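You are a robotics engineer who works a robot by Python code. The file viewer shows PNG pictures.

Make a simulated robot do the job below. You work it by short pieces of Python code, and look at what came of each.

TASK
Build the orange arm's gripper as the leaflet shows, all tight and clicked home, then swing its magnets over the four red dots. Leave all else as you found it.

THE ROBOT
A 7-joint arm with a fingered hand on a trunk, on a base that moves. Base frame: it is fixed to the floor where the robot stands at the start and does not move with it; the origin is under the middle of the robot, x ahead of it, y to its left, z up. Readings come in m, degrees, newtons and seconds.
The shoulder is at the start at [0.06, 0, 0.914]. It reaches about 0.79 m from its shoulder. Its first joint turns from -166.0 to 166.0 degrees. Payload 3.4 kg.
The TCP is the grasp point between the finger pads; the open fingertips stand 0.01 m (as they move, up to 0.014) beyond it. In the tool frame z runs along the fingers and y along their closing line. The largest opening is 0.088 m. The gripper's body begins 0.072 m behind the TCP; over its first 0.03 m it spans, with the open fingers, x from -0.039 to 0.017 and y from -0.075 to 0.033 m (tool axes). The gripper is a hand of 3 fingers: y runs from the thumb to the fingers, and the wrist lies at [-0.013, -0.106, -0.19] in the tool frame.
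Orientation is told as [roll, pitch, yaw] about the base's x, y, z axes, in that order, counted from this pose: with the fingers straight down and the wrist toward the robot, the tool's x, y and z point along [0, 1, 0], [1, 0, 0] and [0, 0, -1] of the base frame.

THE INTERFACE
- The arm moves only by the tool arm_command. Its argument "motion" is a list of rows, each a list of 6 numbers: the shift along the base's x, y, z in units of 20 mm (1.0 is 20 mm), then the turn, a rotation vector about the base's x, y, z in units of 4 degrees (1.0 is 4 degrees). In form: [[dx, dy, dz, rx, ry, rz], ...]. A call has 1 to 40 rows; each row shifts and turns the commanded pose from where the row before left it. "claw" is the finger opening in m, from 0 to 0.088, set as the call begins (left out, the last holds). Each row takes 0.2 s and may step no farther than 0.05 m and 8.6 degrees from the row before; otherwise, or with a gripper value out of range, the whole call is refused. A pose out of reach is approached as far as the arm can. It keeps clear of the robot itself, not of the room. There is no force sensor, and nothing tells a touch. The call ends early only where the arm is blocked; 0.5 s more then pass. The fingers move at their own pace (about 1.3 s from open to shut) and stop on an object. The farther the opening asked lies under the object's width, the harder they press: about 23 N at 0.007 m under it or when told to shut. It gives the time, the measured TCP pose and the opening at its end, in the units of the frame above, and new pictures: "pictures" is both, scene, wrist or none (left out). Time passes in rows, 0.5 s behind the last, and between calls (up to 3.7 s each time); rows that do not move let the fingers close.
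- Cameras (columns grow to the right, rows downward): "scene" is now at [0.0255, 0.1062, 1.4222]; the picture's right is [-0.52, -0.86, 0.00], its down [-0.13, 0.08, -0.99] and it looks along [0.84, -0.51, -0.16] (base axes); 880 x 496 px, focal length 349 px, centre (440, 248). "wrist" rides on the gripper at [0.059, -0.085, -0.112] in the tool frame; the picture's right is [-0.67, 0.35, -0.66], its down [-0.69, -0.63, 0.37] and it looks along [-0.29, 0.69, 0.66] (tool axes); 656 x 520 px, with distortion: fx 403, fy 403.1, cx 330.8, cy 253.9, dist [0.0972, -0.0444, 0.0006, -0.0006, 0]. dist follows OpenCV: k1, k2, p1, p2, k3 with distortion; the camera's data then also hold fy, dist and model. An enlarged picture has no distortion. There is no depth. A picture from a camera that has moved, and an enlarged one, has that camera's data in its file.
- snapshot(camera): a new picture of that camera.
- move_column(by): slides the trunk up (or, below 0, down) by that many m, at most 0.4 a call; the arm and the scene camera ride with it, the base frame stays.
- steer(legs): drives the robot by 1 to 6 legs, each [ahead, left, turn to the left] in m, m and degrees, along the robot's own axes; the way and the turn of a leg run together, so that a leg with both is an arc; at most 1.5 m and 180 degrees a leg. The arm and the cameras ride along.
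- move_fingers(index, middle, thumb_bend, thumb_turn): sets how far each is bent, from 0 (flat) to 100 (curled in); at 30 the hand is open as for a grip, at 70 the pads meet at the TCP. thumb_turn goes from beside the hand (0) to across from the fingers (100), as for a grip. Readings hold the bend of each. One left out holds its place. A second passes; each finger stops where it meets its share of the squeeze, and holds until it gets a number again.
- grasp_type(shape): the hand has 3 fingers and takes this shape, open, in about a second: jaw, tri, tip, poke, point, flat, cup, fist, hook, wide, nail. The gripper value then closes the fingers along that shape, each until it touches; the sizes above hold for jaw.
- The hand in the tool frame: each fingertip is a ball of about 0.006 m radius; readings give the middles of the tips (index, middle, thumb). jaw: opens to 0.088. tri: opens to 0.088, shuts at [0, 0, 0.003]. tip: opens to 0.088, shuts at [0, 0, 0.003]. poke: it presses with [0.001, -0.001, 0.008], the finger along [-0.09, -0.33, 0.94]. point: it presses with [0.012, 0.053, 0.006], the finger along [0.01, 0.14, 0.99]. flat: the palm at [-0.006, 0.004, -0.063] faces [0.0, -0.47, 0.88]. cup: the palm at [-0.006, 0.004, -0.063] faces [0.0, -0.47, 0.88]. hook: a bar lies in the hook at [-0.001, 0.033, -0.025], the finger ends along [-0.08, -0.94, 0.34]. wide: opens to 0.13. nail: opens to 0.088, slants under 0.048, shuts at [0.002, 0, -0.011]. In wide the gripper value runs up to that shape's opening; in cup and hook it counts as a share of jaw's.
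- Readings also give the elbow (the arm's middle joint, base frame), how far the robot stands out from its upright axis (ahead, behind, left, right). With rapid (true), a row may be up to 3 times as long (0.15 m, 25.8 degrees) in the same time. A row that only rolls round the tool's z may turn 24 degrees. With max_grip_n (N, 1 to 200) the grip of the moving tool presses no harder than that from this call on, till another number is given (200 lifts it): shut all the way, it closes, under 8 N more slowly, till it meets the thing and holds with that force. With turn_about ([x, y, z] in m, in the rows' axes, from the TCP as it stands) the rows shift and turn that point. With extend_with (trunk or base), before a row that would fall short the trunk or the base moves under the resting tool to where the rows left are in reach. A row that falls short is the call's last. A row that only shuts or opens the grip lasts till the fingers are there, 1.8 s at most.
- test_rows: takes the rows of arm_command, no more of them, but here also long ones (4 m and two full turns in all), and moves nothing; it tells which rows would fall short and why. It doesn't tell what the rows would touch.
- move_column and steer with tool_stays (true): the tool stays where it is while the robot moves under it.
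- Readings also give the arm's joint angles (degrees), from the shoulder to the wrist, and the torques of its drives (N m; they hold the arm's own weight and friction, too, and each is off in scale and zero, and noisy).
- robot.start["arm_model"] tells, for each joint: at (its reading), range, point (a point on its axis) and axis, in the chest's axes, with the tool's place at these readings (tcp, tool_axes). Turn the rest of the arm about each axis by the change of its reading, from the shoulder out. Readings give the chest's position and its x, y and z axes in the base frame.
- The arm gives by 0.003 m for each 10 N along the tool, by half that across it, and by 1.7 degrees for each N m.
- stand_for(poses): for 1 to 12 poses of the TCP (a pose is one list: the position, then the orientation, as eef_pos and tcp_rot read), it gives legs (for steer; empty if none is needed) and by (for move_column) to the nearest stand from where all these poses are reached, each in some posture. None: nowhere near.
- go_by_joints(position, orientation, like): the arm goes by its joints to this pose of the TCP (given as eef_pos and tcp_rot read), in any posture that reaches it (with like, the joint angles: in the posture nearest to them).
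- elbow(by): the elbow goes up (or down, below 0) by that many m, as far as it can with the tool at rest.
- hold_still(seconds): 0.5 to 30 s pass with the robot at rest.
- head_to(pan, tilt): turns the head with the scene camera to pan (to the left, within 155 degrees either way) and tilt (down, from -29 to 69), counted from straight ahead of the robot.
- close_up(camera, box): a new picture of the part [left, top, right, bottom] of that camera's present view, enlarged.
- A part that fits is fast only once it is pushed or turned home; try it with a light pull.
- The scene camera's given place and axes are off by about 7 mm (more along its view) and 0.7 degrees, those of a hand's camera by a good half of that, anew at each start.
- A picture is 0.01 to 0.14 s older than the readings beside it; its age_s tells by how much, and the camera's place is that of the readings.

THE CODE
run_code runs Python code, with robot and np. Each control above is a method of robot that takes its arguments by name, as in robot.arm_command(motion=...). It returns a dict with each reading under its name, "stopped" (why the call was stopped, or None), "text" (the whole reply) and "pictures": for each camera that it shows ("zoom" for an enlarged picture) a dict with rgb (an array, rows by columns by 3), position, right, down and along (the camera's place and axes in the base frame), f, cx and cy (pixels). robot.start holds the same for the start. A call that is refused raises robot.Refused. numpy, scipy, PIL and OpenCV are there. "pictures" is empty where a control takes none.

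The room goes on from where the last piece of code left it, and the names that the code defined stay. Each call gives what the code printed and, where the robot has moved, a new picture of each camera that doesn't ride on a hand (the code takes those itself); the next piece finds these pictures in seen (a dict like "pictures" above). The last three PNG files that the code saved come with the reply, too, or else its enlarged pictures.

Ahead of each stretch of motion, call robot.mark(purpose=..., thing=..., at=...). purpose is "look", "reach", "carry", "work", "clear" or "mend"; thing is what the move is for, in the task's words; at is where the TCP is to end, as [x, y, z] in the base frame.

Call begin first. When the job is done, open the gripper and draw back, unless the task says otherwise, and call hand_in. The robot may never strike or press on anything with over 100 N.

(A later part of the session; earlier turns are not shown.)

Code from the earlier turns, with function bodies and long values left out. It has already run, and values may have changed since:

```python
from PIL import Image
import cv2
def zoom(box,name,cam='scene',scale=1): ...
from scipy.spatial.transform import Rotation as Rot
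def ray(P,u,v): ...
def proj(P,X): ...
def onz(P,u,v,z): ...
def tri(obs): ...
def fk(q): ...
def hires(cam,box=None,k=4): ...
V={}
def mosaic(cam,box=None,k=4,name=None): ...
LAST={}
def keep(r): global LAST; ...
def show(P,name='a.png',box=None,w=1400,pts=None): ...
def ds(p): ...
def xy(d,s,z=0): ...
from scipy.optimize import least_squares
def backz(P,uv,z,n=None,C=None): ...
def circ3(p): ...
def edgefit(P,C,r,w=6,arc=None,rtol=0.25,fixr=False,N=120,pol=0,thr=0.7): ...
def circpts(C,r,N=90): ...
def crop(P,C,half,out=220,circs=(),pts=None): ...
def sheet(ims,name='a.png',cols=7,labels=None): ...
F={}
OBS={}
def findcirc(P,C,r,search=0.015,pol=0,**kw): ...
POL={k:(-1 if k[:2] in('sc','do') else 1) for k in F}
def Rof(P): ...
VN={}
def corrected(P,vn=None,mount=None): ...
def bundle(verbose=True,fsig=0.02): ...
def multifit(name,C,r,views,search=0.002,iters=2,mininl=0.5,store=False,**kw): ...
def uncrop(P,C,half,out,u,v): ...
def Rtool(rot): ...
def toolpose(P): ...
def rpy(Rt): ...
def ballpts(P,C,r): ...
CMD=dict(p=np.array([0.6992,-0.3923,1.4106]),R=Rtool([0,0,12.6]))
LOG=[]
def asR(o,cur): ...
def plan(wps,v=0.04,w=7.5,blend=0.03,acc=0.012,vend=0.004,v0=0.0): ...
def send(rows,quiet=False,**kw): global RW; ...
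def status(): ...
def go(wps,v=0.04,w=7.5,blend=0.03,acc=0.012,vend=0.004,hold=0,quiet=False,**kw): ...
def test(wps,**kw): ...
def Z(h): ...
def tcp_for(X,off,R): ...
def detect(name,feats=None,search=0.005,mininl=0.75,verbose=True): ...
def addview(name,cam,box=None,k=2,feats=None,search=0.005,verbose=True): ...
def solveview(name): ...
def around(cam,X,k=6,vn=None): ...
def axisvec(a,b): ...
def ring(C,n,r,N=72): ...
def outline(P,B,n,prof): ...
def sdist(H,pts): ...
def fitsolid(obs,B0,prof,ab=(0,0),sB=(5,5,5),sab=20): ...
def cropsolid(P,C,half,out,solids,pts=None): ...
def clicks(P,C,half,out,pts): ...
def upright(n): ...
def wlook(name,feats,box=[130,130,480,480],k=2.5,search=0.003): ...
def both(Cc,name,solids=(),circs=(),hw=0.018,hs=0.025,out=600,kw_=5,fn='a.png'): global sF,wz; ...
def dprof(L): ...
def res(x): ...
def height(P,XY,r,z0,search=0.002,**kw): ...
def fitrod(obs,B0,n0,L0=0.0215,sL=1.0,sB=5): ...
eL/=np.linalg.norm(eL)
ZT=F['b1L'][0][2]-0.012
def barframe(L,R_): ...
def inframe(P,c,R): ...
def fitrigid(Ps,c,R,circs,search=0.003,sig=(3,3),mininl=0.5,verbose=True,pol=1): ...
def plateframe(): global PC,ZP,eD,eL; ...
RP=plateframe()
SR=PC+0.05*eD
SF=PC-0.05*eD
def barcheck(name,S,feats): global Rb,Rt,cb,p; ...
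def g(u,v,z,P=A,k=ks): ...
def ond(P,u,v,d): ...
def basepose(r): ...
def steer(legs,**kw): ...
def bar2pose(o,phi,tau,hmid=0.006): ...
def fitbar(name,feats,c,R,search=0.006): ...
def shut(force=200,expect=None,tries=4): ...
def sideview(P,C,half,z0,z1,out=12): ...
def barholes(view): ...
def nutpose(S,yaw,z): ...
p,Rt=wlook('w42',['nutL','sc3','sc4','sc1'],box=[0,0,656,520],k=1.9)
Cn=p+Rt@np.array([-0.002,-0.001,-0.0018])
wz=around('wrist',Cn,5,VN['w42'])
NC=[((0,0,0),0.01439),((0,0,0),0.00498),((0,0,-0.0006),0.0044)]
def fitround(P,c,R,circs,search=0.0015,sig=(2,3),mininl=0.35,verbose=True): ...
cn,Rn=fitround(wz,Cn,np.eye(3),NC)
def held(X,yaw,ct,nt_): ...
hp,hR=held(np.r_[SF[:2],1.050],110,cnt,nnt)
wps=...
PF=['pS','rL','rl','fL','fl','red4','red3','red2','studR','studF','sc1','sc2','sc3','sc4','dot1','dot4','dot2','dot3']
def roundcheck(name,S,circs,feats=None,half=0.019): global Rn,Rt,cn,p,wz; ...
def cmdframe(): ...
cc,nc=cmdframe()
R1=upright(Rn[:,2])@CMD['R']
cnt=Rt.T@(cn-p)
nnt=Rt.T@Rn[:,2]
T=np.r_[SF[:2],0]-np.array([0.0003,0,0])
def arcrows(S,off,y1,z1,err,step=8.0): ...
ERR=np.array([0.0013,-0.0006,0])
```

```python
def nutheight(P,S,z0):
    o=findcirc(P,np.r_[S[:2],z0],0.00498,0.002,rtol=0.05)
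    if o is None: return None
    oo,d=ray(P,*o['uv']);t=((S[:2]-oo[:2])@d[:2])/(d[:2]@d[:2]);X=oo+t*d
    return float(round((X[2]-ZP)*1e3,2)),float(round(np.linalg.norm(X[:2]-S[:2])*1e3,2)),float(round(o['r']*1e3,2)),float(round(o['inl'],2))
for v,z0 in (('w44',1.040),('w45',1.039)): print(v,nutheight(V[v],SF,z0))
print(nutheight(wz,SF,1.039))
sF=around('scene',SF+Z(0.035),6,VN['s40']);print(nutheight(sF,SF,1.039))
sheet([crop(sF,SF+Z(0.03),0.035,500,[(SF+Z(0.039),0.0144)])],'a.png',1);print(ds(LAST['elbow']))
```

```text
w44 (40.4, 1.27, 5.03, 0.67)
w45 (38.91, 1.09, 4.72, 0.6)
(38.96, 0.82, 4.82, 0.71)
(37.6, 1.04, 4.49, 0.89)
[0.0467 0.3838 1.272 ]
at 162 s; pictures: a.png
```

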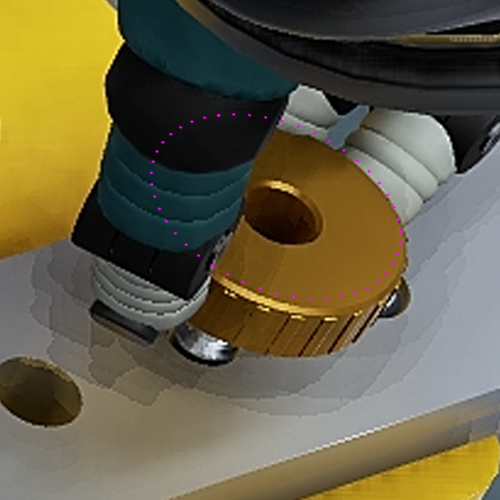

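```python
def nutlook(name,S,z0,scene=True):
    global p,Rt,wz
    p,Rt=wlook(name,PF,box=[0,0,656,520],k=1.9,search=0.002)
    wz=around('wrist',np.r_[S[:2],z0],4.5,VN.get(name));h=nutheight(wz,S,z0);print('nut',h,'in tool',(Rt.T@(np.r_[S[:2],z0]-p)*1e3).round(1))
    ims=[crop(wz,np.r_[S[:2],z0-0.003],0.022,400,[(np.r_[S[:2],z0],0.00498)])]
    if scene:
        sF=around('scene',np.r_[S[:2],z0],6,VN['s40']);print('scene',nutheight(sF,S,z0));ims.append(crop(sF,np.r_[S[:2],z0-0.006],0.03,400,[(np.r_[S[:2],z0],0.00498)]))
    sheet(ims,'a.png',2);return h
OFF=np.array([-0.002,-0.001])
send([[0.]*6],claw=0.038,quiet=True)
zg=ZP+0.039-0.0018
try:
    send(arcrows(SF,OFF,110,zg,ERR,step=16))
except robot.Refused as e:
    print('refused',e);send(arcrows(SF,OFF,110,zg,ERR,step=8.4))
h=nutlook('w46',SF,ZP+0.039)
```

```text
t 167.6 cmd [ 0.6911 -0.4759  1.0368] [  0.   0. 110.] | eef-cmd [ 0.  -1.3  0.2] cam-cmd [ 2.2 -1.1  0.5] [ 0.44 -0.34 -0.04] gap 0.0373 bend [53.0, 53.0, 53.0, 100.0]
   q [-84.1, -50.8, -114.7, 74.7, -16.8, 105.9, -129.1] tq [0.36, 9.9, 3.74, -3.71, 0.23, 0.26, 0.19] trunk 0.023 tips [[5.0, 24.6, 4.4], [-9.2, 25.4, 4.3], [1.0, -25.9, 3.3]]
w46 noise [-0.91 -0.14 -0.44 -0.02  0.03  0.01] res {'rl': 0.03, 'studR': 0.01, 'studF': 0.02}
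w46 true-cmd [ 1.26 -1.3   0.  ] [ 0.42 -0.31 -0.03]
nut (40.6, 1.73, 5.09, 0.18) in tool [-2.3 -0.3 -1.8]
scene (40.59, 1.38, 5.56, 0.48)
at 168 s; pictures: scene, a.png
```

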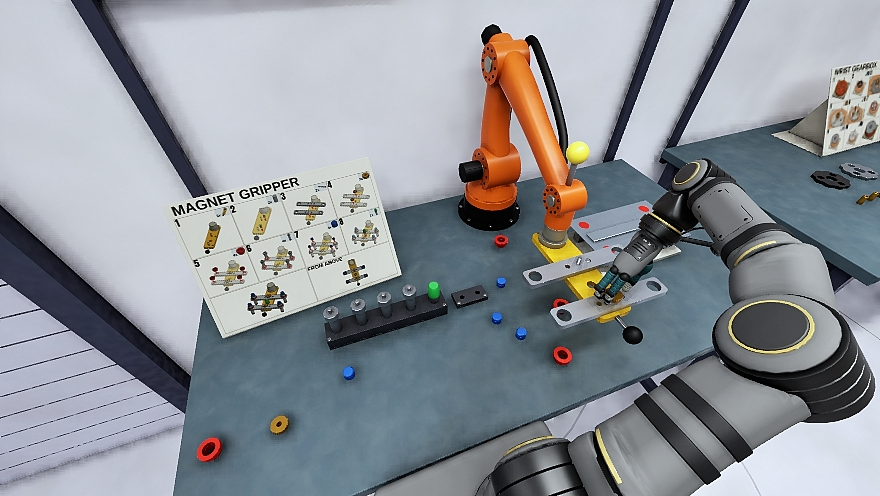

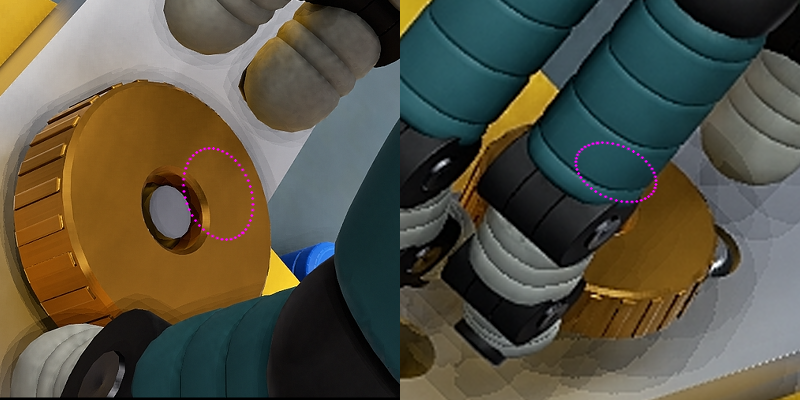

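```python
for z0 in (1.031,1.033): print(nutheight(wz,SF,z0))
o=findcirc(wz,np.r_[SF[:2],1.032],0.01439,0.002,rtol=0.04);oo,d=ray(wz,*o['uv']);t=((SF[:2]-oo[:2])@d[:2])/(d[:2]@d[:2]);print(oo+t*d-SF,o['r'],o['inl'])
sheet([crop(wz,np.r_[SF[:2],1.028],0.022,600,[(np.r_[SF[:2],1.032],0.00498),(np.r_[SF[:2],1.032],0.01439),(F['studF'][0],0.003,(0,255,0))])],'a.png',1)
```

```text
(31.94, 0.02, 5.01, 0.9)
(31.94, 0.02, 4.92, 0.9)
[-0.0001  0.      0.0313] 0.014868451478601923 0.5416666666666666
at 168 s; pictures: a.png
```

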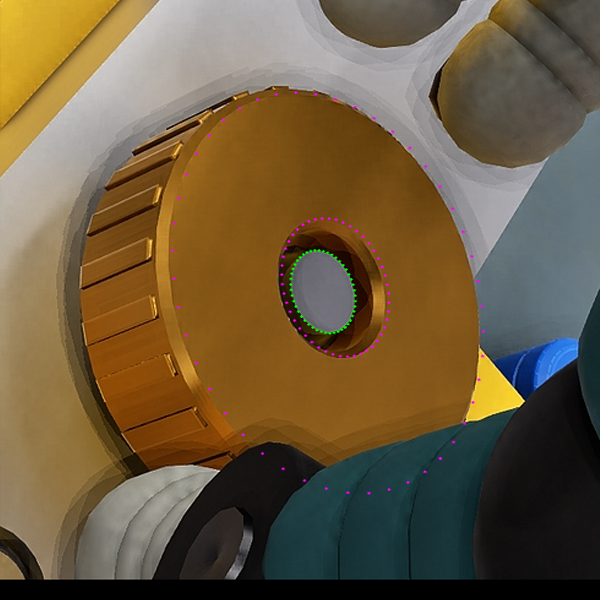

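```python
go([np.r_[CMD['p'][:2]+[0,0.0004],ZP+0.0319-0.0020]],v=0.004,acc=0.003,vend=0.002,quiet=True)
send([[0.]*6]*2,claw=0.017,max_grip_n=200)
send(arcrows(SF,OFF,-60,CMD['p'][2]-0.001,ERR,step=12))
h=nutlook('w47',SF,ZP+0.031)
```

```text
t 170.4 cmd [ 0.6911 -0.4755  1.0295] [  0.   0. 110.] | eef-cmd [ 1.4 -3.2 -1.1] cam-cmd [ 1.8 -2.4 -0.6] [ 0.33 -0.14  0.02] gap 0.023 bend [62.0, 60.0, 60.0, 100.0]
   q [-83.9, -51.3, -114.8, 75.5, -17.4, 105.0, -129.2] tq [-0.21, 10.21, 5.04, -3.2, 0.98, 0.42, 0.17] trunk 0.023 tips [[5.0, 14.7, 3.4], [-9.7, 16.4, 2.5], [0.1, -17.1, 2.3]]
t 174.4 cmd [ 0.6955 -0.476   1.0285] [  0.   0. -60.] | eef-cmd [ 2.1 -0.6 -0. ] cam-cmd [1.9 0.1 0.4] [-0.35  0.02 -0.05] gap 0.0207 bend [62.0, 60.0, 61.0, 100.0]
   q [-41.4, 50.7, -108.2, 130.2, 64.8, 42.2, -26.2] tq [1.58, -3.72, -5.45, -2.63, -0.31, -0.82, 0.18] trunk 0.023 tips [[5.0, 14.7, 3.4], [-9.7, 16.4, 2.5], [-0.6, -17.5, 2.0]]
w47 noise [-0.19  0.32 -0.03  0.02  0.03 -0.06] res {'pS': 0.02, 'rl': 0.06, 'fl': 0.04, 'red3': 1.16, 'studF': 0.04, 'dot3': 0.21}
w47 true-cmd [1.51 0.5  0.33] [-0.33  0.05 -0.11]
nut (31.49, 0.02, 4.99, 0.95) in tool [-2.7 -0.1 -1.8]
scene (32.08, 1.19, 4.4, 0.78)
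at 174 s; pictures: scene, a.png
```

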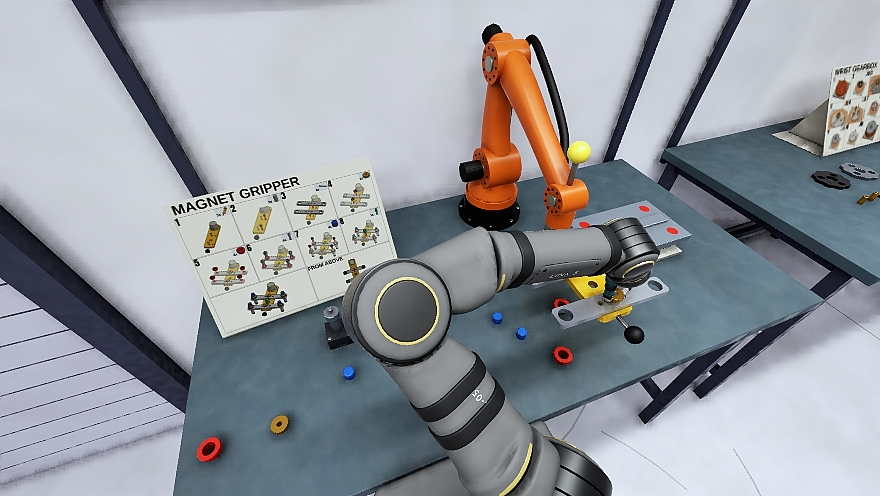

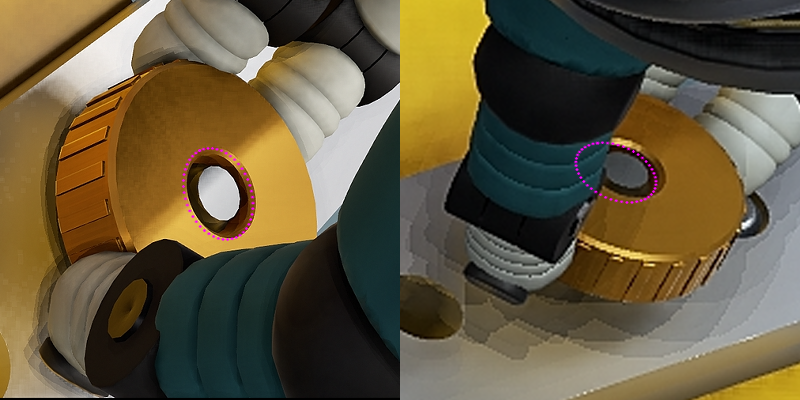

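```python
PLATE={'pS':(0,0,0),'studR':(0,-0.05,0.031),'studF':(0,0.05,0.031)}
for k in ('rL','rl','fL','fl','rR'): PLATE[k]=tuple(RP.T@(F[k][0]-PC))
PLATE['fR']=(-0.1,0.05+0.001,0.012);F['fR']=[PC+RP@np.array(PLATE['fR']),0.0133];POL['fR']=1
PC0,RP0=PC.copy(),RP.copy()
def setplate(c,R):
    global PC,RP,eL,eD,SR,SF
    PC,RP=c,R;eL=R[:,0];eD=-R[:,1];SR=PC+0.05*eD;SF=PC-0.05*eD
    for k,v in PLATE.items(): F[k][0]=PC+RP@np.array(v)
def fitplate(P,keys=None,search=0.004,verbose=True,mininl=0.7):
    A=[];Bv=[];ks_=[]
    for k in (keys or PLATE):
        o=findcirc(P,F[k][0],F[k][1],search,pol=POL.get(k,0),rtol=0.06)
        if o and o['inl']>mininl and abs(o['r']/F[k][1]-1)<0.05: A.append(PLATE[k]);Bv.append(o['C']);ks_.append(k)
    A=np.array(A);Bv=np.array(Bv)
    if len(A)<2: print('plate: too few',ks_);return
    wt=np.array([1 if k in('pS','studR','studF') else WB for k in ks_])
    def un(x): return PC+np.r_[x[:2]*1e-3,0],Rot.from_euler('z',x[2],degrees=True).as_matrix()@RP
    def res(x):
        c,R=un(x);return (((c+A@R.T-Bv)[:,:2]*1e3)*wt[:,None]).ravel()
    o=least_squares(res,[0.01,0.01,0.01],loss='soft_l1',f_scale=0.1);setplate(*un(o.x))
    if verbose: print('plate moved',o.x.round(2),'total',((PC-PC0)*1e3).round(1)[:2],np.degrees(Rot.from_matrix(RP@RP0.T).as_rotvec()[2]).round(2),{k:round(float(np.linalg.norm(e)/w_),2) for k,e,w_ in zip(ks_,o.fun.reshape(-1,2),wt)})
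WB=0.3
def sceneplate(**kw):
    global SP
    SP=corrected(mosaic('scene',[515,235,690,345],6),VN['s40']);fitplate(SP,**kw)
send([[0.]*6],claw=0.038,quiet=True)
sceneplate()
OFF=np.array([-0.0024,-0.0005]);ERR=np.array([0.0014,-0.0008,0])
for y in (125,135,145):
    print(y,robot.test_rows(motion=arcrows(SF,OFF,y,CMD['p'][2],ERR,step=16))['text'][:200])
print(robot.test_rows(motion=arcrows(SF,OFF,-95,CMD['p'][2],ERR,step=16))['text'][:200])
```

```text
plate moved [ 0.03 -1.1   0.15] total [ 0.  -1.1] 0.15 {'pS': 0.02, 'fL': 0.08, 'fl': 0.08, 'fR': 0.04}
125 every row is in reach
fingertips at the last pose, as now bent (base frame): [[0.674, -0.461, 1.026], [0.686, -0.453, 1.026], [0.708, -0.5, 1.026]]
135 every row is in reach
fingertips at the last pose, as now bent (base frame): [[0.672, -0.465, 1.026], [0.681, -0.455, 1.026], [0.712, -0.497, 1.026]]
145 every row is in reach
fingertips at the last pose, as now bent (base frame): [[0.669, -0.469, 1.026], [0.678, -0.458, 1.026], [0.715, -0.494, 1.026]]
every row is in reach
fingertips at the last pose, as now bent (base frame): [[0.7, -0.504, 1.026], [0.686, -0.503, 1.026], [0.698, -0.453, 1.026]]
at 176 s; pictures: scene, 602_zoom.png, 603_zoom.png, 604_zoom.png
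```

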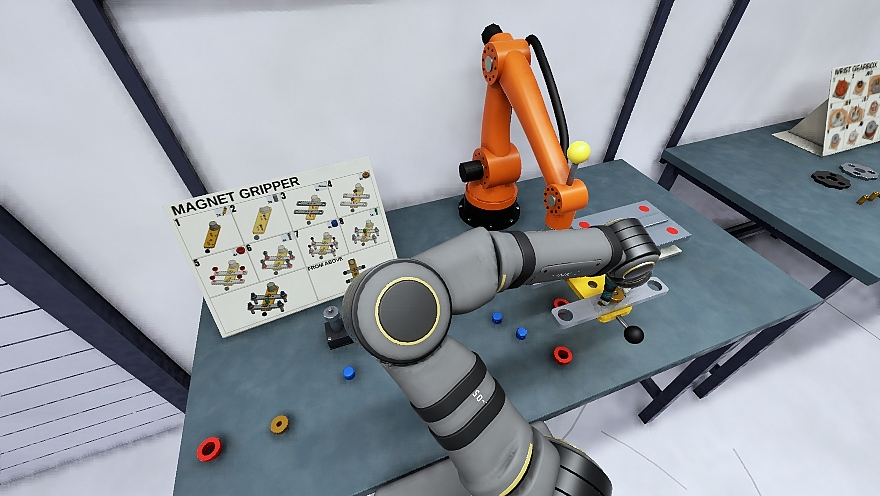

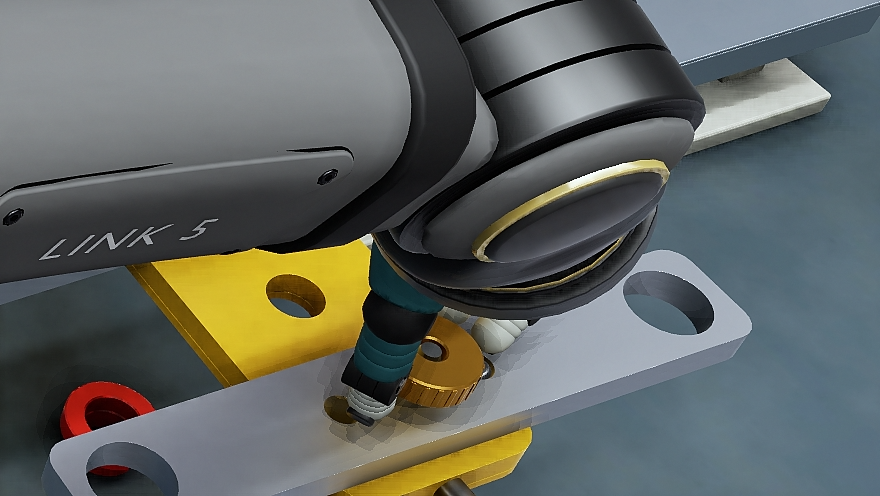

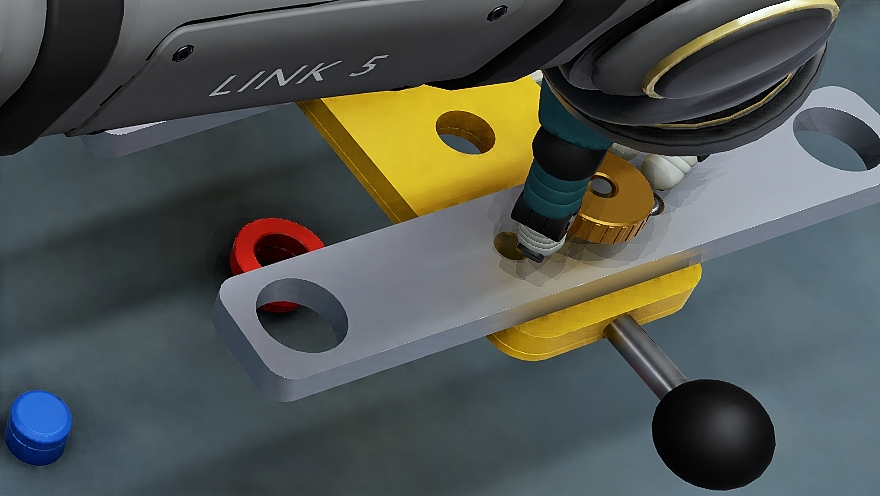

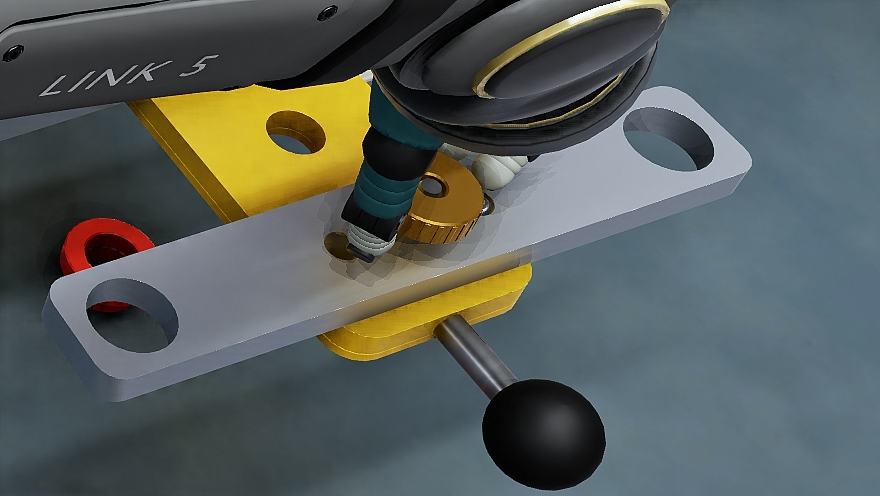

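```python
def tiny(): Image.fromarray(np.zeros((8,8,3),np.uint8)).save('t.png')
def quicknut(S,h0,name='wn'):
    "height of the nut from the hand camera, fixed on the plate's own marks"
    global p,Rt,wz
    for k in [k for k in OBS if k[0]==name]: OBS.pop(k)
    VN.pop(name,None)
    addview(name,'wrist',[0,0,656,520],1.9,feats=list(PLATE),search=0.003,verbose=False)
    import io,contextlib
    if any(v==name for v,_ in OBS):
        with contextlib.redirect_stdout(io.StringIO()): solveview(name)
    p,Rt=toolpose(V[name]);wz=around('wrist',S+Z(h0*1e-3),4.5,VN.get(name));h=nutheight(wz,S,ZP+h0*1e-3)
    print('nut',h,'marks',[k for v,k in OBS if v==name],'true-cmd',((p-CMD['p'])*1e3).round(1),np.degrees(Rot.from_matrix(Rt@CMD['R'].T).as_rotvec()).round(2))
    return h
def stroke(S,h,ya,yb,claw=0.017):
    zg=ZP+h*1e-3-0.0021
    send(arcrows(S,OFF,ya,zg,ERR,step=20),quiet=True)
    send([[0.]*6]*2,claw=claw,quiet=True)
    send(arcrows(S,OFF,yb,zg-1.25e-3*(ya-yb)/360-0.0002,ERR,step=14))
hN=31.45;ims=[]
for i in range(3):
    stroke(SF,hN,130,-85)
    send([[0.]*6],claw=0.038,quiet=True)
    sceneplate();h=quicknut(SF,hN-0.7);hN=h[0] if h and h[3]>0.6 else hN-0.72
    ims.append(crop(wz,SF+Z(hN*1e-3-0.003),0.022,330))
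sheet(ims,'a.png',3)
```

```text
t 185.8 cmd [ 0.6957 -0.4775  1.028 ] [  0.   0. -85.] | eef-cmd [ 3.3 -0.4 -0.8] cam-cmd [ 2.   1.2 -0.1] [-0.28  0.01  0.07] gap 0.0211 bend [62.0, 61.0, 60.0, 100.0]
   q [39.2, -1.9, -0.4, 124.3, -45.8, 45.7, 87.5] tq [1.35, -4.27, -0.83, -3.83, -0.38, 0.83, 0.1] trunk 0.023 tips [[5.1, 14.4, 2.8], [-9.6, 16.7, 2.6], [1.2, -17.3, 1.7]]
plate moved [-0.    0.79 -0.11] total [ 0.  -0.3] 0.04 {'studR': 0.02, 'rL': 0.07, 'rl': 0.07, 'fL': 0.06}
nut (30.73, 0.02, 4.97, 0.93) marks ['pS', 'studR', 'studF', 'rR', 'fR'] true-cmd [ 0.7 -0.6 -0.6] [-0.05  0.11 -0.01]
t 197.9 cmd [ 0.6956 -0.4766  1.0273] [  0.   0. -85.] | eef-cmd [ 2.3  0.6 -2.3] cam-cmd [ 2.   1.5 -0.9] [-0.2   0.11  0.24] gap 0.022 bend [62.0, 60.0, 59.0, 100.0]
   q [39.6, -1.9, 0.3, 124.7, -46.1, 45.6, 87.9] tq [0.58, -5.11, -0.79, -3.65, -0.14, 0.28, 0.18] trunk 0.023 tips [[6.0, 15.6, 2.7], [-9.2, 17.2, 2.7], [0.9, -16.9, 2.5]]
plate moved [-0.11  0.53 -0.13] total [-0.1  0.2] -0.09 {'rL': 0.03, 'rl': 0.04, 'fL': 0.02}
nut (29.94, 0.01, 4.97, 0.92) marks ['pS', 'studR', 'studF', 'rR', 'fR'] true-cmd [ 0.6  0.5 -1.7] [-0.21  0.13  0.21]
t 208.4 cmd [ 0.6955 -0.4759  1.0265] [  0.   0. -85.] | eef-cmd [ 1.1 -1.1 -1.6] cam-cmd [ 0.6 -1.  -2.8] [ 0.03 -0.11 -0.03] gap 0.0212 bend [61.0, 61.0, 60.0, 100.0]
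   q [39.1, -1.9, -0.4, 125.0, -46.1, 45.2, 88.2] tq [-0.17, -5.07, 0.98, -4.49, 0.3, -0.78, 0.24] trunk 0.023 tips [[5.2, 16.1, 3.7], [-10.2, 15.4, 3.0], [0.0, -17.6, 2.4]]
plate moved [-0.09  0.19 -0.09] total [-0.2  0.4] -0.18 {'rL': 0.03, 'rl': 0.03, 'fL': 0.01}
nut (29.21, 0.02, 4.97, 0.82) marks ['pS', 'studR', 'studF', 'rR', 'fR'] true-cmd [ 1.4  0.4 -2.3] [-0.1   0.01  0.24]
at 210 s; pictures: scene, a.png
```

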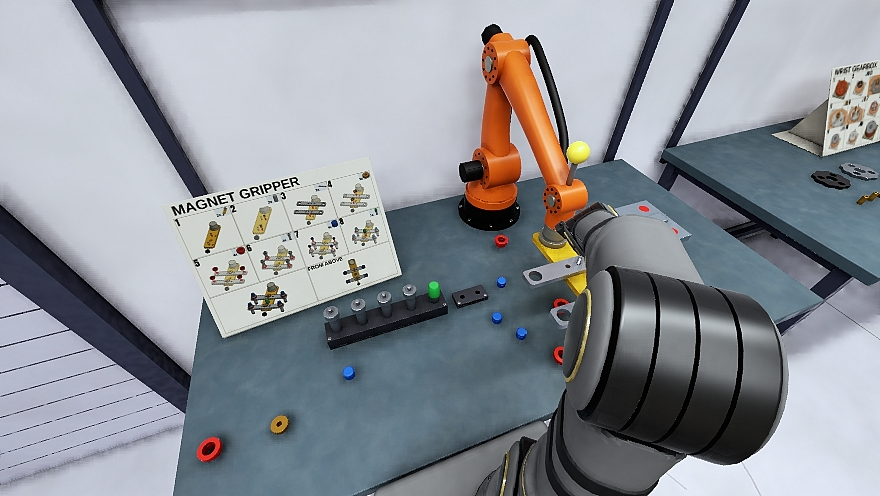

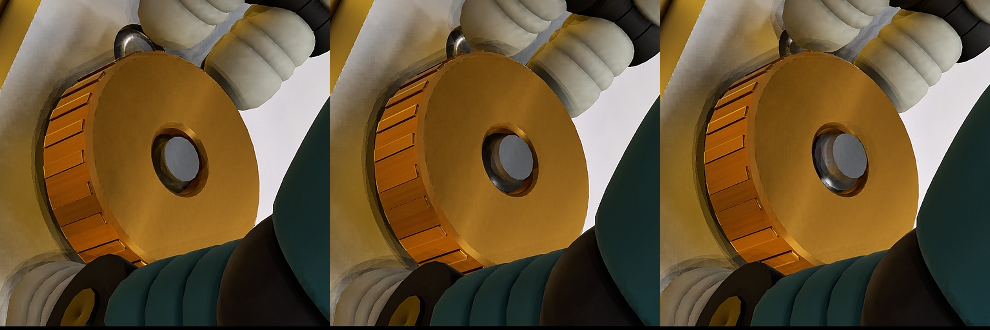

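```python
print(LAST['trunk travel left (down, up)'],LAST['chest position'])
CMD['p'][2]-=0.0017
ims=[]
for i in range(2):
    stroke(SF,hN,130,-85)
    send([[0.]*6],claw=0.038,quiet=True)
    sceneplate();h=quicknut(SF,hN-0.7);hN=h[0] if h and h[3]>0.6 else hN-0.72
    CMD['p'][2]+=0.6*((p-CMD['p'])[2]+0.0004)
    ims.append(crop(wz,SF+Z(hN*1e-3-0.003),0.022,330))
sheet(ims,'a.png',3)
```

```text
[-0.567, 0.023] [0.3442, -0.2461, 1.0924]
t 218.4 cmd [ 0.6954 -0.4757  1.0258] [  0.   0. -85.] | eef-cmd [3.1 1.4 0. ] cam-cmd [ 1.5  1.2 -1.3] [-0.4   0.16 -0.11] gap 0.0226 bend [62.0, 60.0, 60.0, 100.0]
   q [38.0, -1.9, -1.0, 124.7, -46.3, 46.0, 88.6] tq [1.09, -4.7, -0.83, -4.46, -0.35, 0.53, 0.17] trunk 0.023 tips [[5.0, 16.0, 3.5], [-9.6, 17.2, 2.9], [1.7, -15.8, 1.7]]
plate moved [ 0.07 -0.05  0.04] total [-0.1  0.4] -0.15 {'rL': 0.01, 'rl': 0.01, 'fL': 0.0}
nut (28.51, 0.03, 4.98, 0.75) marks ['pS', 'studR', 'studF', 'rR', 'fR'] true-cmd [ 0.9  0.7 -0.5] [-0.32  0.23 -0.01]
t 228.6 cmd [ 0.6955 -0.4758  1.0251] [  0.   0. -85.] | eef-cmd [ 1.5 -0.9 -0.7] cam-cmd [ 1.3 -0.  -0.2] [-0.16  0.04 -0.06] gap 0.0206 bend [61.0, 60.0, 61.0, 100.0]
   q [38.3, -1.7, -1.0, 124.8, -46.2, 45.5, 88.5] tq [1.16, -4.16, -0.42, -3.83, -0.17, 0.36, 0.23] trunk 0.023 tips [[5.1, 15.7, 2.8], [-8.9, 16.6, 3.0], [0.8, -16.7, 1.8]]
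plate moved [-0.01  0.08 -0.04] total [-0.1  0.4] -0.19 {'rL': 0.01, 'rl': 0.01, 'fL': 0.01}
nut (27.7, 0.04, 4.98, 0.73) marks ['pS', 'studR', 'studF', 'rR', 'fR'] true-cmd [ 0.9  0.3 -1.8] [-0.12  0.03 -0.  ]
at 230 s; pictures: scene, a.png
```

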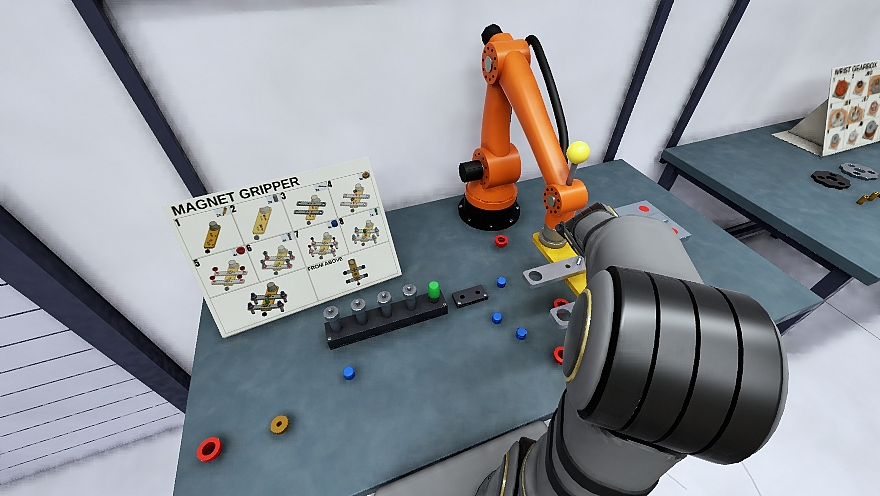

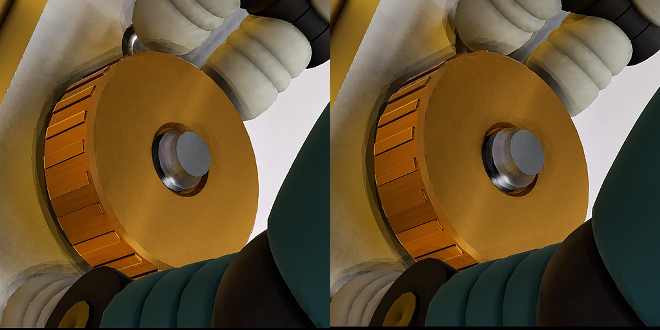

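```python
def turnlook(S,y,z,h):
    send(arcrows(S,OFF,y,z,ERR,step=10),quiet=True);L=LOG[-1]
    w=corrected(mosaic('wrist',[255,265,385,368],4.8));pp,RR=toolpose(w)
    print('yaw',y,'lag',np.degrees(Rot.from_matrix(L['wR']@L['cR'].T).as_rotvec()).round(2),'tq',LAST['joint torques'],'gap',LAST['finger_gap'],'tips',(np.array(LAST['fingertips'])*1e3).round(1)[:,:2].tolist())
    return crop(w,pp+RR@np.array([-0.0024,-0.0005,0.002]),0.021,330)
zg=ZP+hN*1e-3-0.0021
send(arcrows(SF,OFF,130,zg,ERR,step=20),quiet=True)
send([[0.]*6]*2,claw=0.016,quiet=True)
ims=[turnlook(SF,y,zg-0.0005,hN) for y in (10,-30,-70)]
h=quicknut(SF,27.1)
sheet(ims,'a.png',4)
```

```text
yaw 10 lag [-0.29 -0.4   0.24] tq [0.16, 2.43, 3.22, -5.17, 0.58, 0.08, 0.26] gap 0.0213 tips [[5.3, 15.1], [-9.1, 16.9], [0.1, -18.2]]
yaw -30 lag [-0.24 -0.24  0.24] tq [-0.07, -3.22, 0.66, -5.48, 0.23, -0.48, 0.21] gap 0.0199 tips [[5.3, 15.1], [-9.1, 16.9], [-0.6, -19.1]]
yaw -70 lag [-0.37  0.16  0.18] tq [0.46, -4.9, 0.38, -4.68, -0.08, -0.05, 0.22] gap 0.0209 tips [[4.5, 16.2], [-9.1, 16.9], [0.4, -16.8]]
nut (27.08, 0.03, 4.98, 0.64) marks ['pS', 'studR', 'studF', 'rl', 'fl', 'rR'] true-cmd [ 1.6 -0.1 -0.2] [-0.33  0.16  0.15]
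at 242 s; pictures: scene, a.png
```

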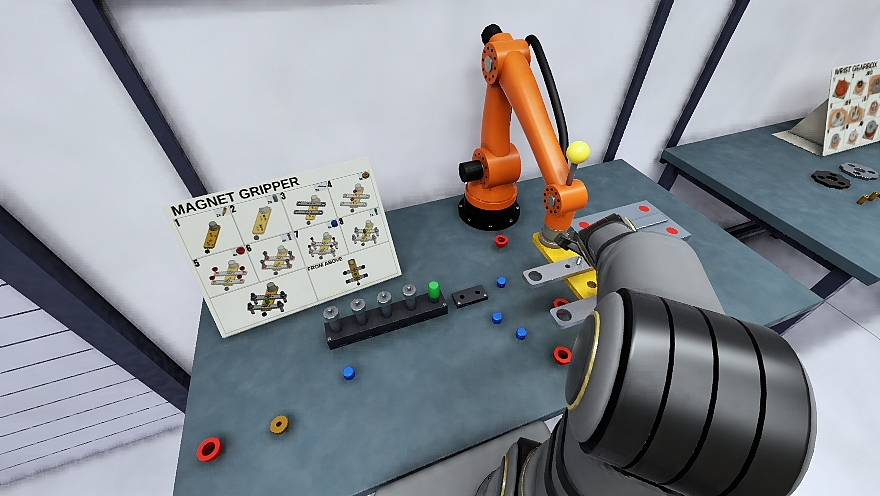

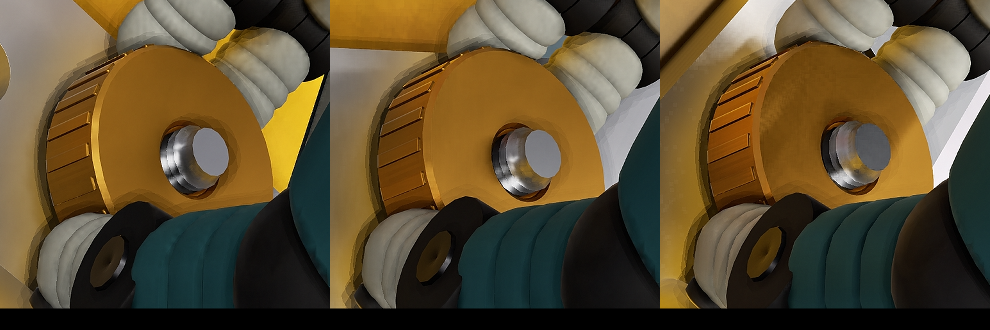

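```python
send([[0.]*6],claw=0.038,quiet=True)
sceneplate()
zg=ZP+0.027-0.0023
send(arcrows(SF,OFF,40,zg,ERR,step=20),quiet=True)
send([[0.]*6]*2,claw=0.014,quiet=True)
ims=[turnlook(SF,y,zg,hN) for y in (20,-5,-30)]
h=quicknut(SF,27.0)
sheet(ims,'a.png',4)
```

```text
plate moved [-0.08 -0.03 -0.02] total [-0.2  0.4] -0.21 {'pS': 0.01, 'rL': 0.02, 'rl': 0.06, 'fL': 0.04}
yaw 20 lag [ 0.01 -0.21  0.46] tq [0.17, 4.2, 3.69, -4.99, 0.54, -0.7, 0.16] gap 0.0194 tips [[5.0, 14.7], [-9.8, 16.6], [-0.2, -17.9]]
yaw -5 lag [-0.15 -0.25  0.73] tq [1.32, 1.85, 2.41, -5.99, 0.43, -1.09, 0.3] gap 0.0198 tips [[4.3, 13.4], [-8.1, 18.1], [-3.4, -17.8]]
yaw -30 lag [-0.59 -0.04  0.63] tq [4.78, -2.15, -3.86, -4.64, -1.03, 0.34, -0.11] gap 0.0145 tips [[4.6, 8.9], [-9.8, 15.8], [7.5, 2.9]]
nut (28.16, 0.45, 5.35, 0.12) marks ['pS', 'studR', 'rl', 'fl'] true-cmd [ 6.   4.9 -0. ] [-0.53 -0.1   0.51]
at 251 s; pictures: scene, a.png
```

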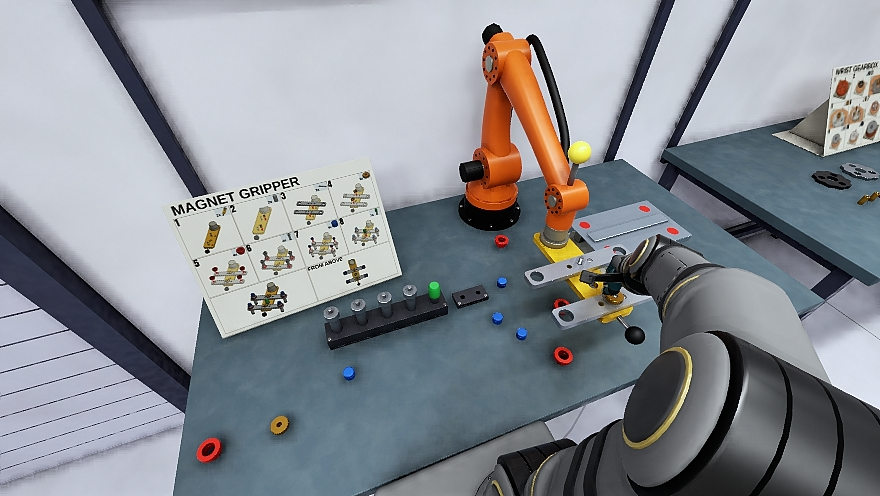

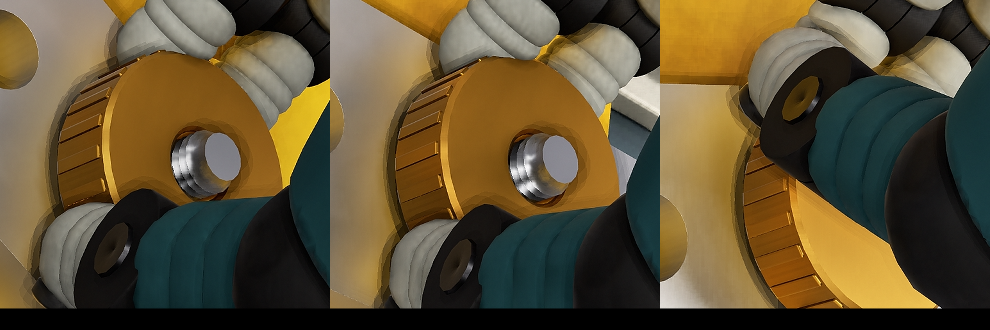

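```python
robot.mark(purpose='mend',thing='thumb nut',at=list(CMD['p']+Z(0.016)))
go([CMD['p']+Z(0.016)],v=0.004,acc=0.002,vend=0.004,claw=0.04,hold=1)
sceneplate(search=0.008)
h=quicknut(SF,27.0)
def ribangle(P,S,h):
    "phase of the knurl's 24 ribs, seen on the near side"
    b=np.arctan2(*(P['position']-S)[[1,0]]);a=b+np.radians(np.linspace(-55,55,441));zs=np.linspace(h-7.5,h-2,12)*1e-3
    X=S[None,None]+0.0153*np.stack([np.cos(a),np.sin(a),0*a],-1)[None]+zs[:,None,None]*Z(1.)
    q=proj(P,X.reshape(-1,3)).reshape(12,-1,2).astype(np.float32);I=cv2.remap(P['rgb'],q[...,0],q[...,1],cv2.INTER_LINEAR)
    return cv2.resize(I,(882,60)),np.degrees(b)
im,b=ribangle(wz,SF,27.0)
Image.fromarray(np.vstack([np.hstack([crop(wz,SF+Z(0.024),0.022,441),crop(SP,SF+Z(0.024),0.03,441)]),im])).save('a.png')
```

```text
t 252.4 cmd [ 0.6946 -0.4735  1.0403] [  0.   0. -30.] | eef-cmd [2.  1.3 0.1] cam-cmd [2.4 0.7 0.3] [-0.56 -0.06  0.37] gap 0.0401 bend [52.0, 51.0, 50.0, 100.0]
   q [10.1, -13.4, -43.8, 129.4, -2.9, 23.8, -11.7] tq [0.97, -2.76, 0.74, -5.55, 0.0, -0.43, 0.27] trunk 0.023 tips [[4.0, 24.8, 3.8], [-9.2, 25.9, 3.3], [-0.1, -27.1, 1.7]]
plate moved [ 0.45 -1.9   0.38] total [ 0.2 -1.5] 0.17 {'pS': 0.05, 'studR': 0.09, 'rL': 0.11, 'rl': 0.04, 'fL': 0.07, 'fl': 0.03}
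nut (27.02, 0.01, 4.98, 0.68) marks ['pS', 'studR', 'studF', 'rl', 'fl', 'rR'] true-cmd [1.9 0.4 0.4] [-0.54 -0.04  0.34]
at 252 s; pictures: scene, a.png
```

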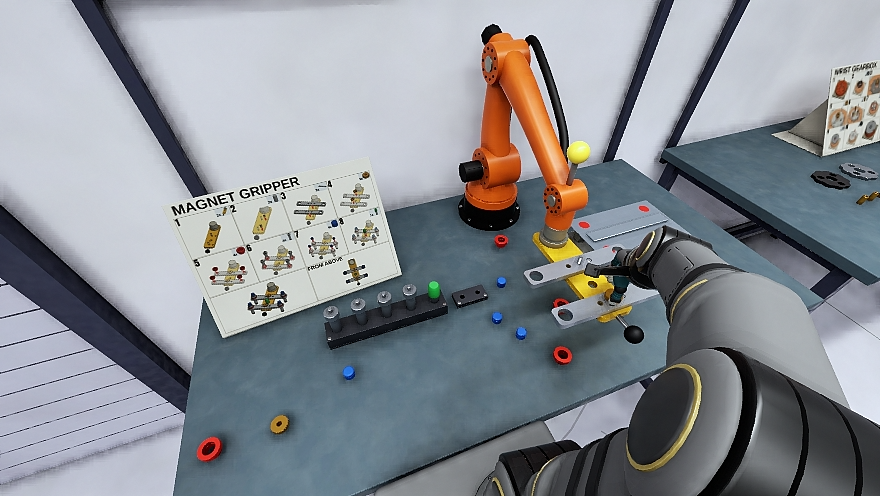

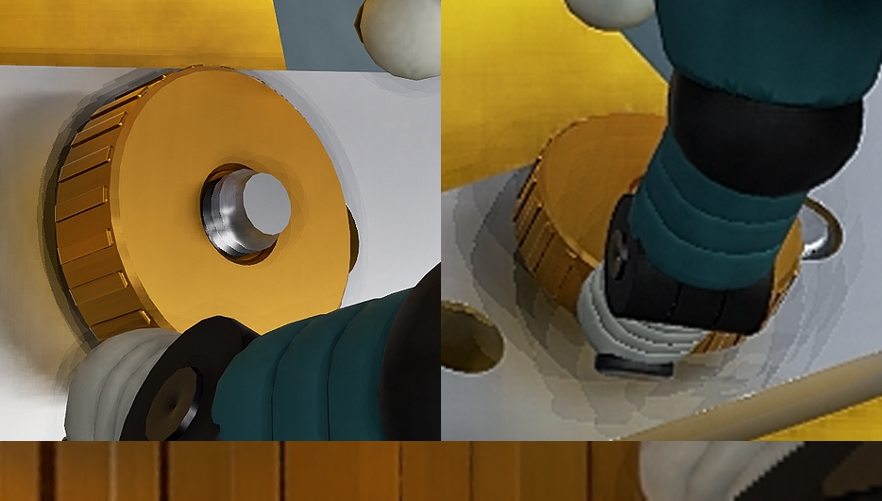

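```python
def ribprofile(P,S,h,a0):
    a=np.radians(a0+np.arange(-35,35,0.25));zs=np.linspace(h-7.5,h-2,12)*1e-3
    X=S[None,None]+0.0152*np.stack([np.cos(a),np.sin(a),0*a],-1)[None]+zs[:,None,None]*Z(1.)
    q=proj(P,X.reshape(-1,3)).reshape(12,-1,2).astype(np.float32);I=cv2.remap(P['rgb'],q[...,0],q[...,1],cv2.INTER_LINEAR)
    return I
def nutview(S,h):
    "hand camera view shifted so that the nut's hole lies on the stud's axis"
    w=around('wrist',S+Z(h*1e-3),4.5);o=findcirc(w,S+Z(h*1e-3),0.00498,0.004,rtol=0.05);w=dict(w);w['position']=w['position']-(o['C']-S-Z(h*1e-3));return w
def bite(S,y0,steps,claw=0.016):
    zg=ZP+0.027-0.0023;ims=[];strips=[]
    send([[0.]*6]*2,claw=claw,quiet=True)
    for y in [None]+steps:
        if y is not None: send(arcrows(S,OFF,y,zg,ERR,step=6),quiet=True)
        L=LOG[-1];w=nutview(S,27.0)
        if y is None: a0=np.degrees(np.arctan2(*(w['position']-S)[[1,0]]))-22
        strips.append(cv2.resize(ribprofile(w,S,27.0,a0),(1120,50)))
        tp=np.array(LAST['fingertips'])*1e3
        print('yaw',y,'lag',np.degrees(Rot.from_matrix(L['wR']@L['cR'].T).as_rotvec()).round(2),'tq',LAST['joint torques'],'gap',LAST['finger_gap'],'tips',tp.round(1)[:,:2].tolist())
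        ims.append(crop(w,S+Z(0.024),0.021,280))
        if tp[2,0]<-2.8 or tp[0,1]<13.2: break
    send([[0.]*6],claw=0.038,quiet=True)
    w=nutview(S,27.0);strips.append(cv2.resize(ribprofile(w,S,27.0,a0),(1120,50)))
    ims=(ims+[np.zeros_like(ims[0])]*4)[:4]
    Image.fromarray(np.vstack([np.hstack(ims)]+strips)).save('a.png')
ERR=np.array([0.0016,-0.0002,0])
robot.mark(purpose='work',thing='thumb nut',at=list(SF+Z(0.025)))
zg=ZP+0.027-0.0023
go([(np.r_[SF[:2],zg]-Rtool([0,0,-15])@np.r_[OFF,0]-ERR,-15)],v=0.006,acc=0.003,w=6,vend=0.002,quiet=True)
bite(SF,-15,[-23,-31,-39])
```

```text
yaw None lag [-0.38 -0.33  0.19] tq [1.32, 0.13, 1.24, -5.99, 0.13, -0.6, 0.23] gap 0.0199 tips [[5.9, 14.5], [-8.5, 17.3], [-0.4, -17.0]]
yaw -23 lag [-0.39 -0.07  0.47] tq [2.03, -1.43, -0.34, -6.0, -0.15, -0.87, 0.18] gap 0.0203 tips [[4.8, 13.8], [-9.0, 17.0], [-2.2, -18.2]]
yaw -31 lag [-0.5  -0.28  0.87] tq [2.68, -2.63, -1.24, -5.41, -0.24, -0.51, 0.26] gap 0.0197 tips [[6.0, 14.1], [-7.8, 18.4], [-3.0, -17.6]]
at 259 s; pictures: scene, a.png
```

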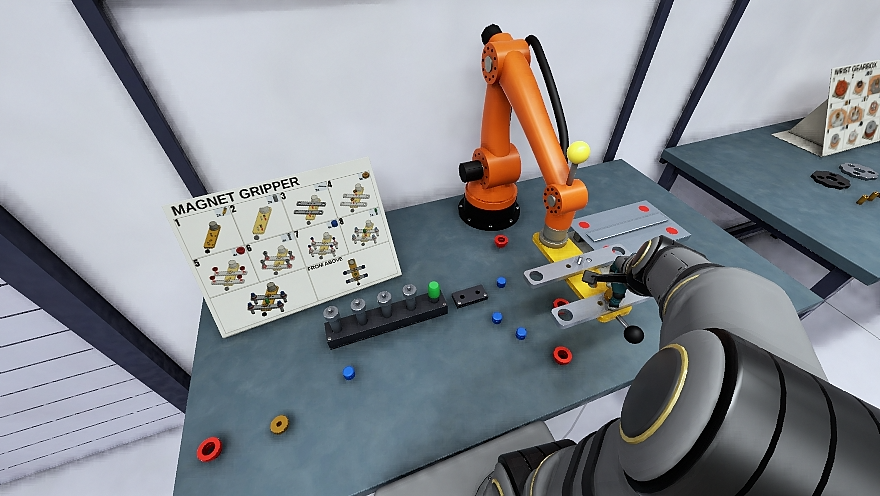

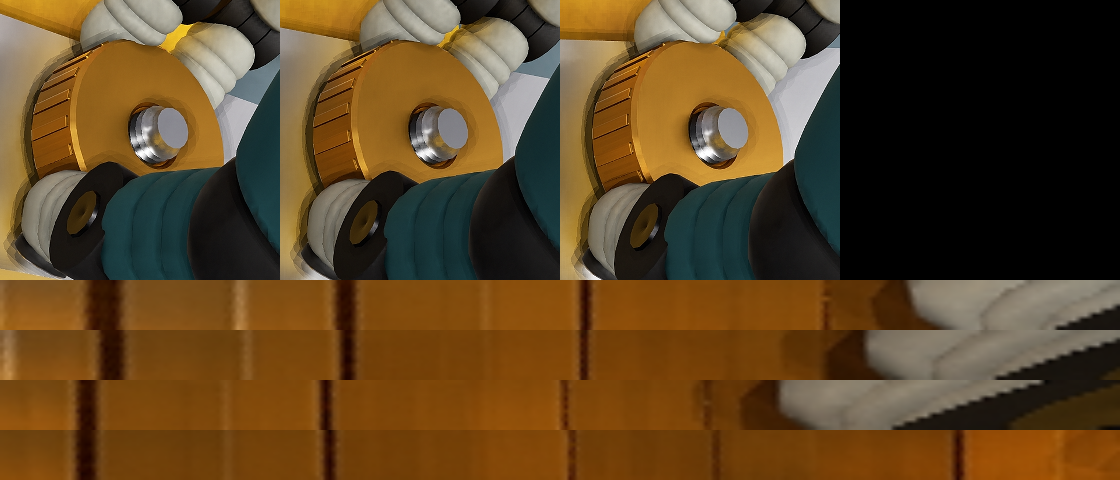

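```python
N2=F['nutL'][0];NUTO=np.array([-0.0023,-0.0006,0]);gN,RN=nutpose(N2,50,ZT+0.0133)
robot.mark(purpose='reach',thing='thumb nut',at=list(gN))
wps=[CMD['p']+Z(0.035),(xy(0.14,0.62,1.08),Rtool([0,0,0])),(xy(0.16,0.30,1.0),Rtool([0,0,40])),(gN+Z(0.06),RN),(gN+Z(0.018)-ERR,RN)]
test(wps)
go(wps,claw=0.044,vend=0.003)
sceneplate()
p,Rt=wlook('w50',['nutL','red1','sc4'],box=[0,0,656,520],k=1.9)
show(V['w50'],'a.png',w=600)
```

```text
22 would fall short: row 9, 10, 11, 12, 13, 14 (row 9: joint 4 at its end (1 is at the shoulder); short by 0.018 m and 2.0 degrees; another posture of the arm reaches the last pose; with extend_with the robot looks for a place from which the rows are in reach)
fingertips at the last pose, as now bent (base frame): [[0.621, 0.174, 0.889], [0.632, 0.165, 0.889], [0.593, 0.131, 0.889]]
t 261.8 cmd [0.6062 0.1506 0.891 ] [ 0.  0. 50.] | eef-cmd [  68.9 -377.4  171.7] cam-cmd [  69.  -378.6  171.6] [ -0.3    0.11 -40.26] gap 0.0427 bend [51.0, 50.0, 52.0, 100.0]
   q [0.1, -39.4, -14.8, 146.5, -4.0, 35.6, -9.4] tq [0.16, 0.68, 0.5, -5.58, 0.13, -0.56, 0.16] trunk 0.023 tips [[4.7, 27.8, 2.8], [-9.3, 28.5, 3.4], [0.0, -27.9, 2.3]]
plate moved [ 0.03 -0.16  0.06] total [ 0.3 -1.7] 0.22 {'studF': 0.01, 'rR': 0.03, 'fR': 0.08}
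w50 true-cmd [  68.99 -378.63  171.62] [ -0.3    0.11 -40.26]
at 262 s; pictures: scene, a.png
```

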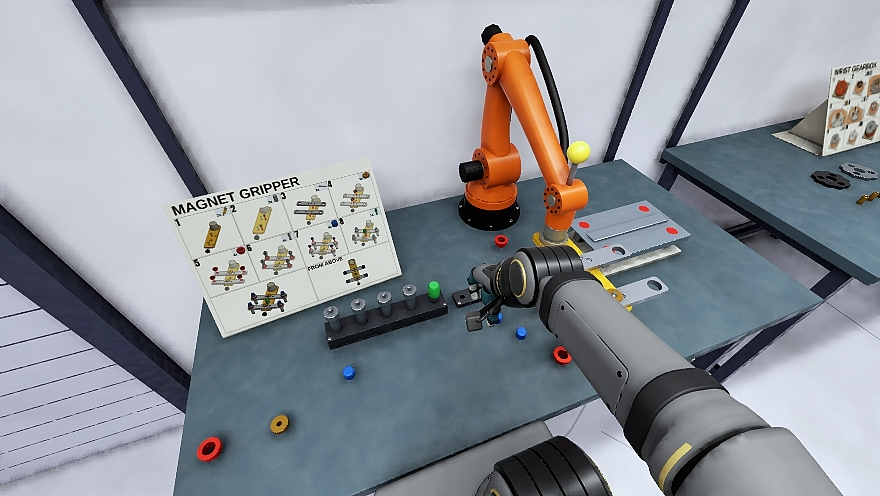

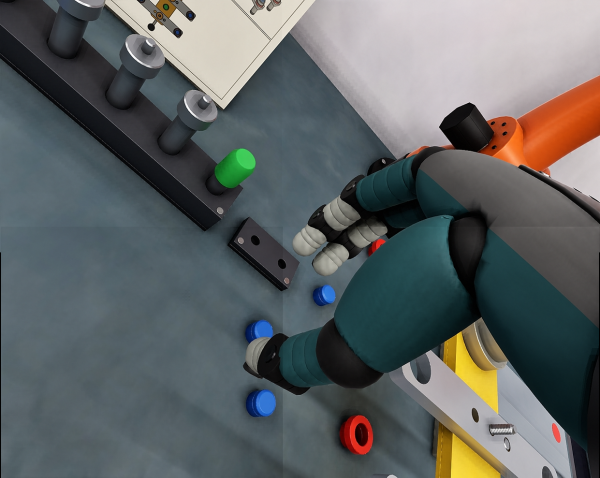

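```python
def go(wps,v=0.04,w=7.5,blend=0.03,acc=0.012,vend=0.004,hold=0,quiet=False,**kw):
    rows=plan(wps,v,w,blend,acc,vend)+[[0.]*6]*hold
    t=robot.test_rows(motion=rows[:40])['text']
    if not t.startswith('every row'): raise RuntimeError(t)
    r=send(rows,quiet,**kw)
    if np.linalg.norm(LOG[-1]['wp']-CMD['p'])>0.015: print('!!! far from the command',r['text'])
    return r
p,Rt=wlook('w50',['sc1','sc2','sc3','red3','red4'],box=[0,0,656,520],k=1.9)
CMD['p']=p-np.array([0.001,-0.0005,0]);CMD['R']=Rt.copy();print(ds(p),rpy(Rt))
wps=[(xy(0.22,0.50,1.06),Rtool([0,0,18])),(xy(0.21,0.33,1.04),Rtool([0,0,38])),(gN+Z(0.07),RN),(gN+Z(0.018)-ERR,RN)]
go(wps,claw=0.044,vend=0.003)
p,Rt=wlook('w51',['nutL','red1','sc4'],box=[0,0,656,520],k=1.9,search=0.008)
show(V['w51'],'a.png',w=600)
```

```text
w50 noise [-0.18  0.74  0.57  0.03 -0.02 -0.  ] res {'sc1': 0.03, 'sc2': 0.03, 'sc3': 0.07, 'red3': 0.06}
w50 true-cmd [  68.84 -377.83  172.2 ] [ -0.27   0.1  -40.26]
[0.1468 0.5428 1.0632] [-0.176   0.2151  9.7357]
t 266.0 cmd [0.6062 0.1506 0.891 ] [-0.  0. 50.] | eef-cmd [ 1.5 -0.7 -0.3] cam-cmd [ 2.6 -1.5 -0.3] [-0.02 -0.28 -0.24] gap 0.0427 bend [51.0, 50.0, 51.0, 100.0]
   q [-47.0, 22.3, 4.0, 124.9, -112.5, 10.2, 122.6] tq [1.04, -8.64, 0.2, -3.79, -0.12, 0.14, 0.24] trunk 0.023 tips [[4.7, 27.8, 2.8], [-9.3, 28.5, 3.4], [0.0, -27.9, 2.3]]
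w51 noise [ 0.26  0.61 -0.4   0.03  0.01  0.06] res {'nutL': 0.05, 'red1': 0.03, 'sc4': 0.06}
w51 true-cmd [ 2.82 -0.68 -0.67] [ 0.   -0.27 -0.18]
at 266 s; pictures: scene, a.png
```

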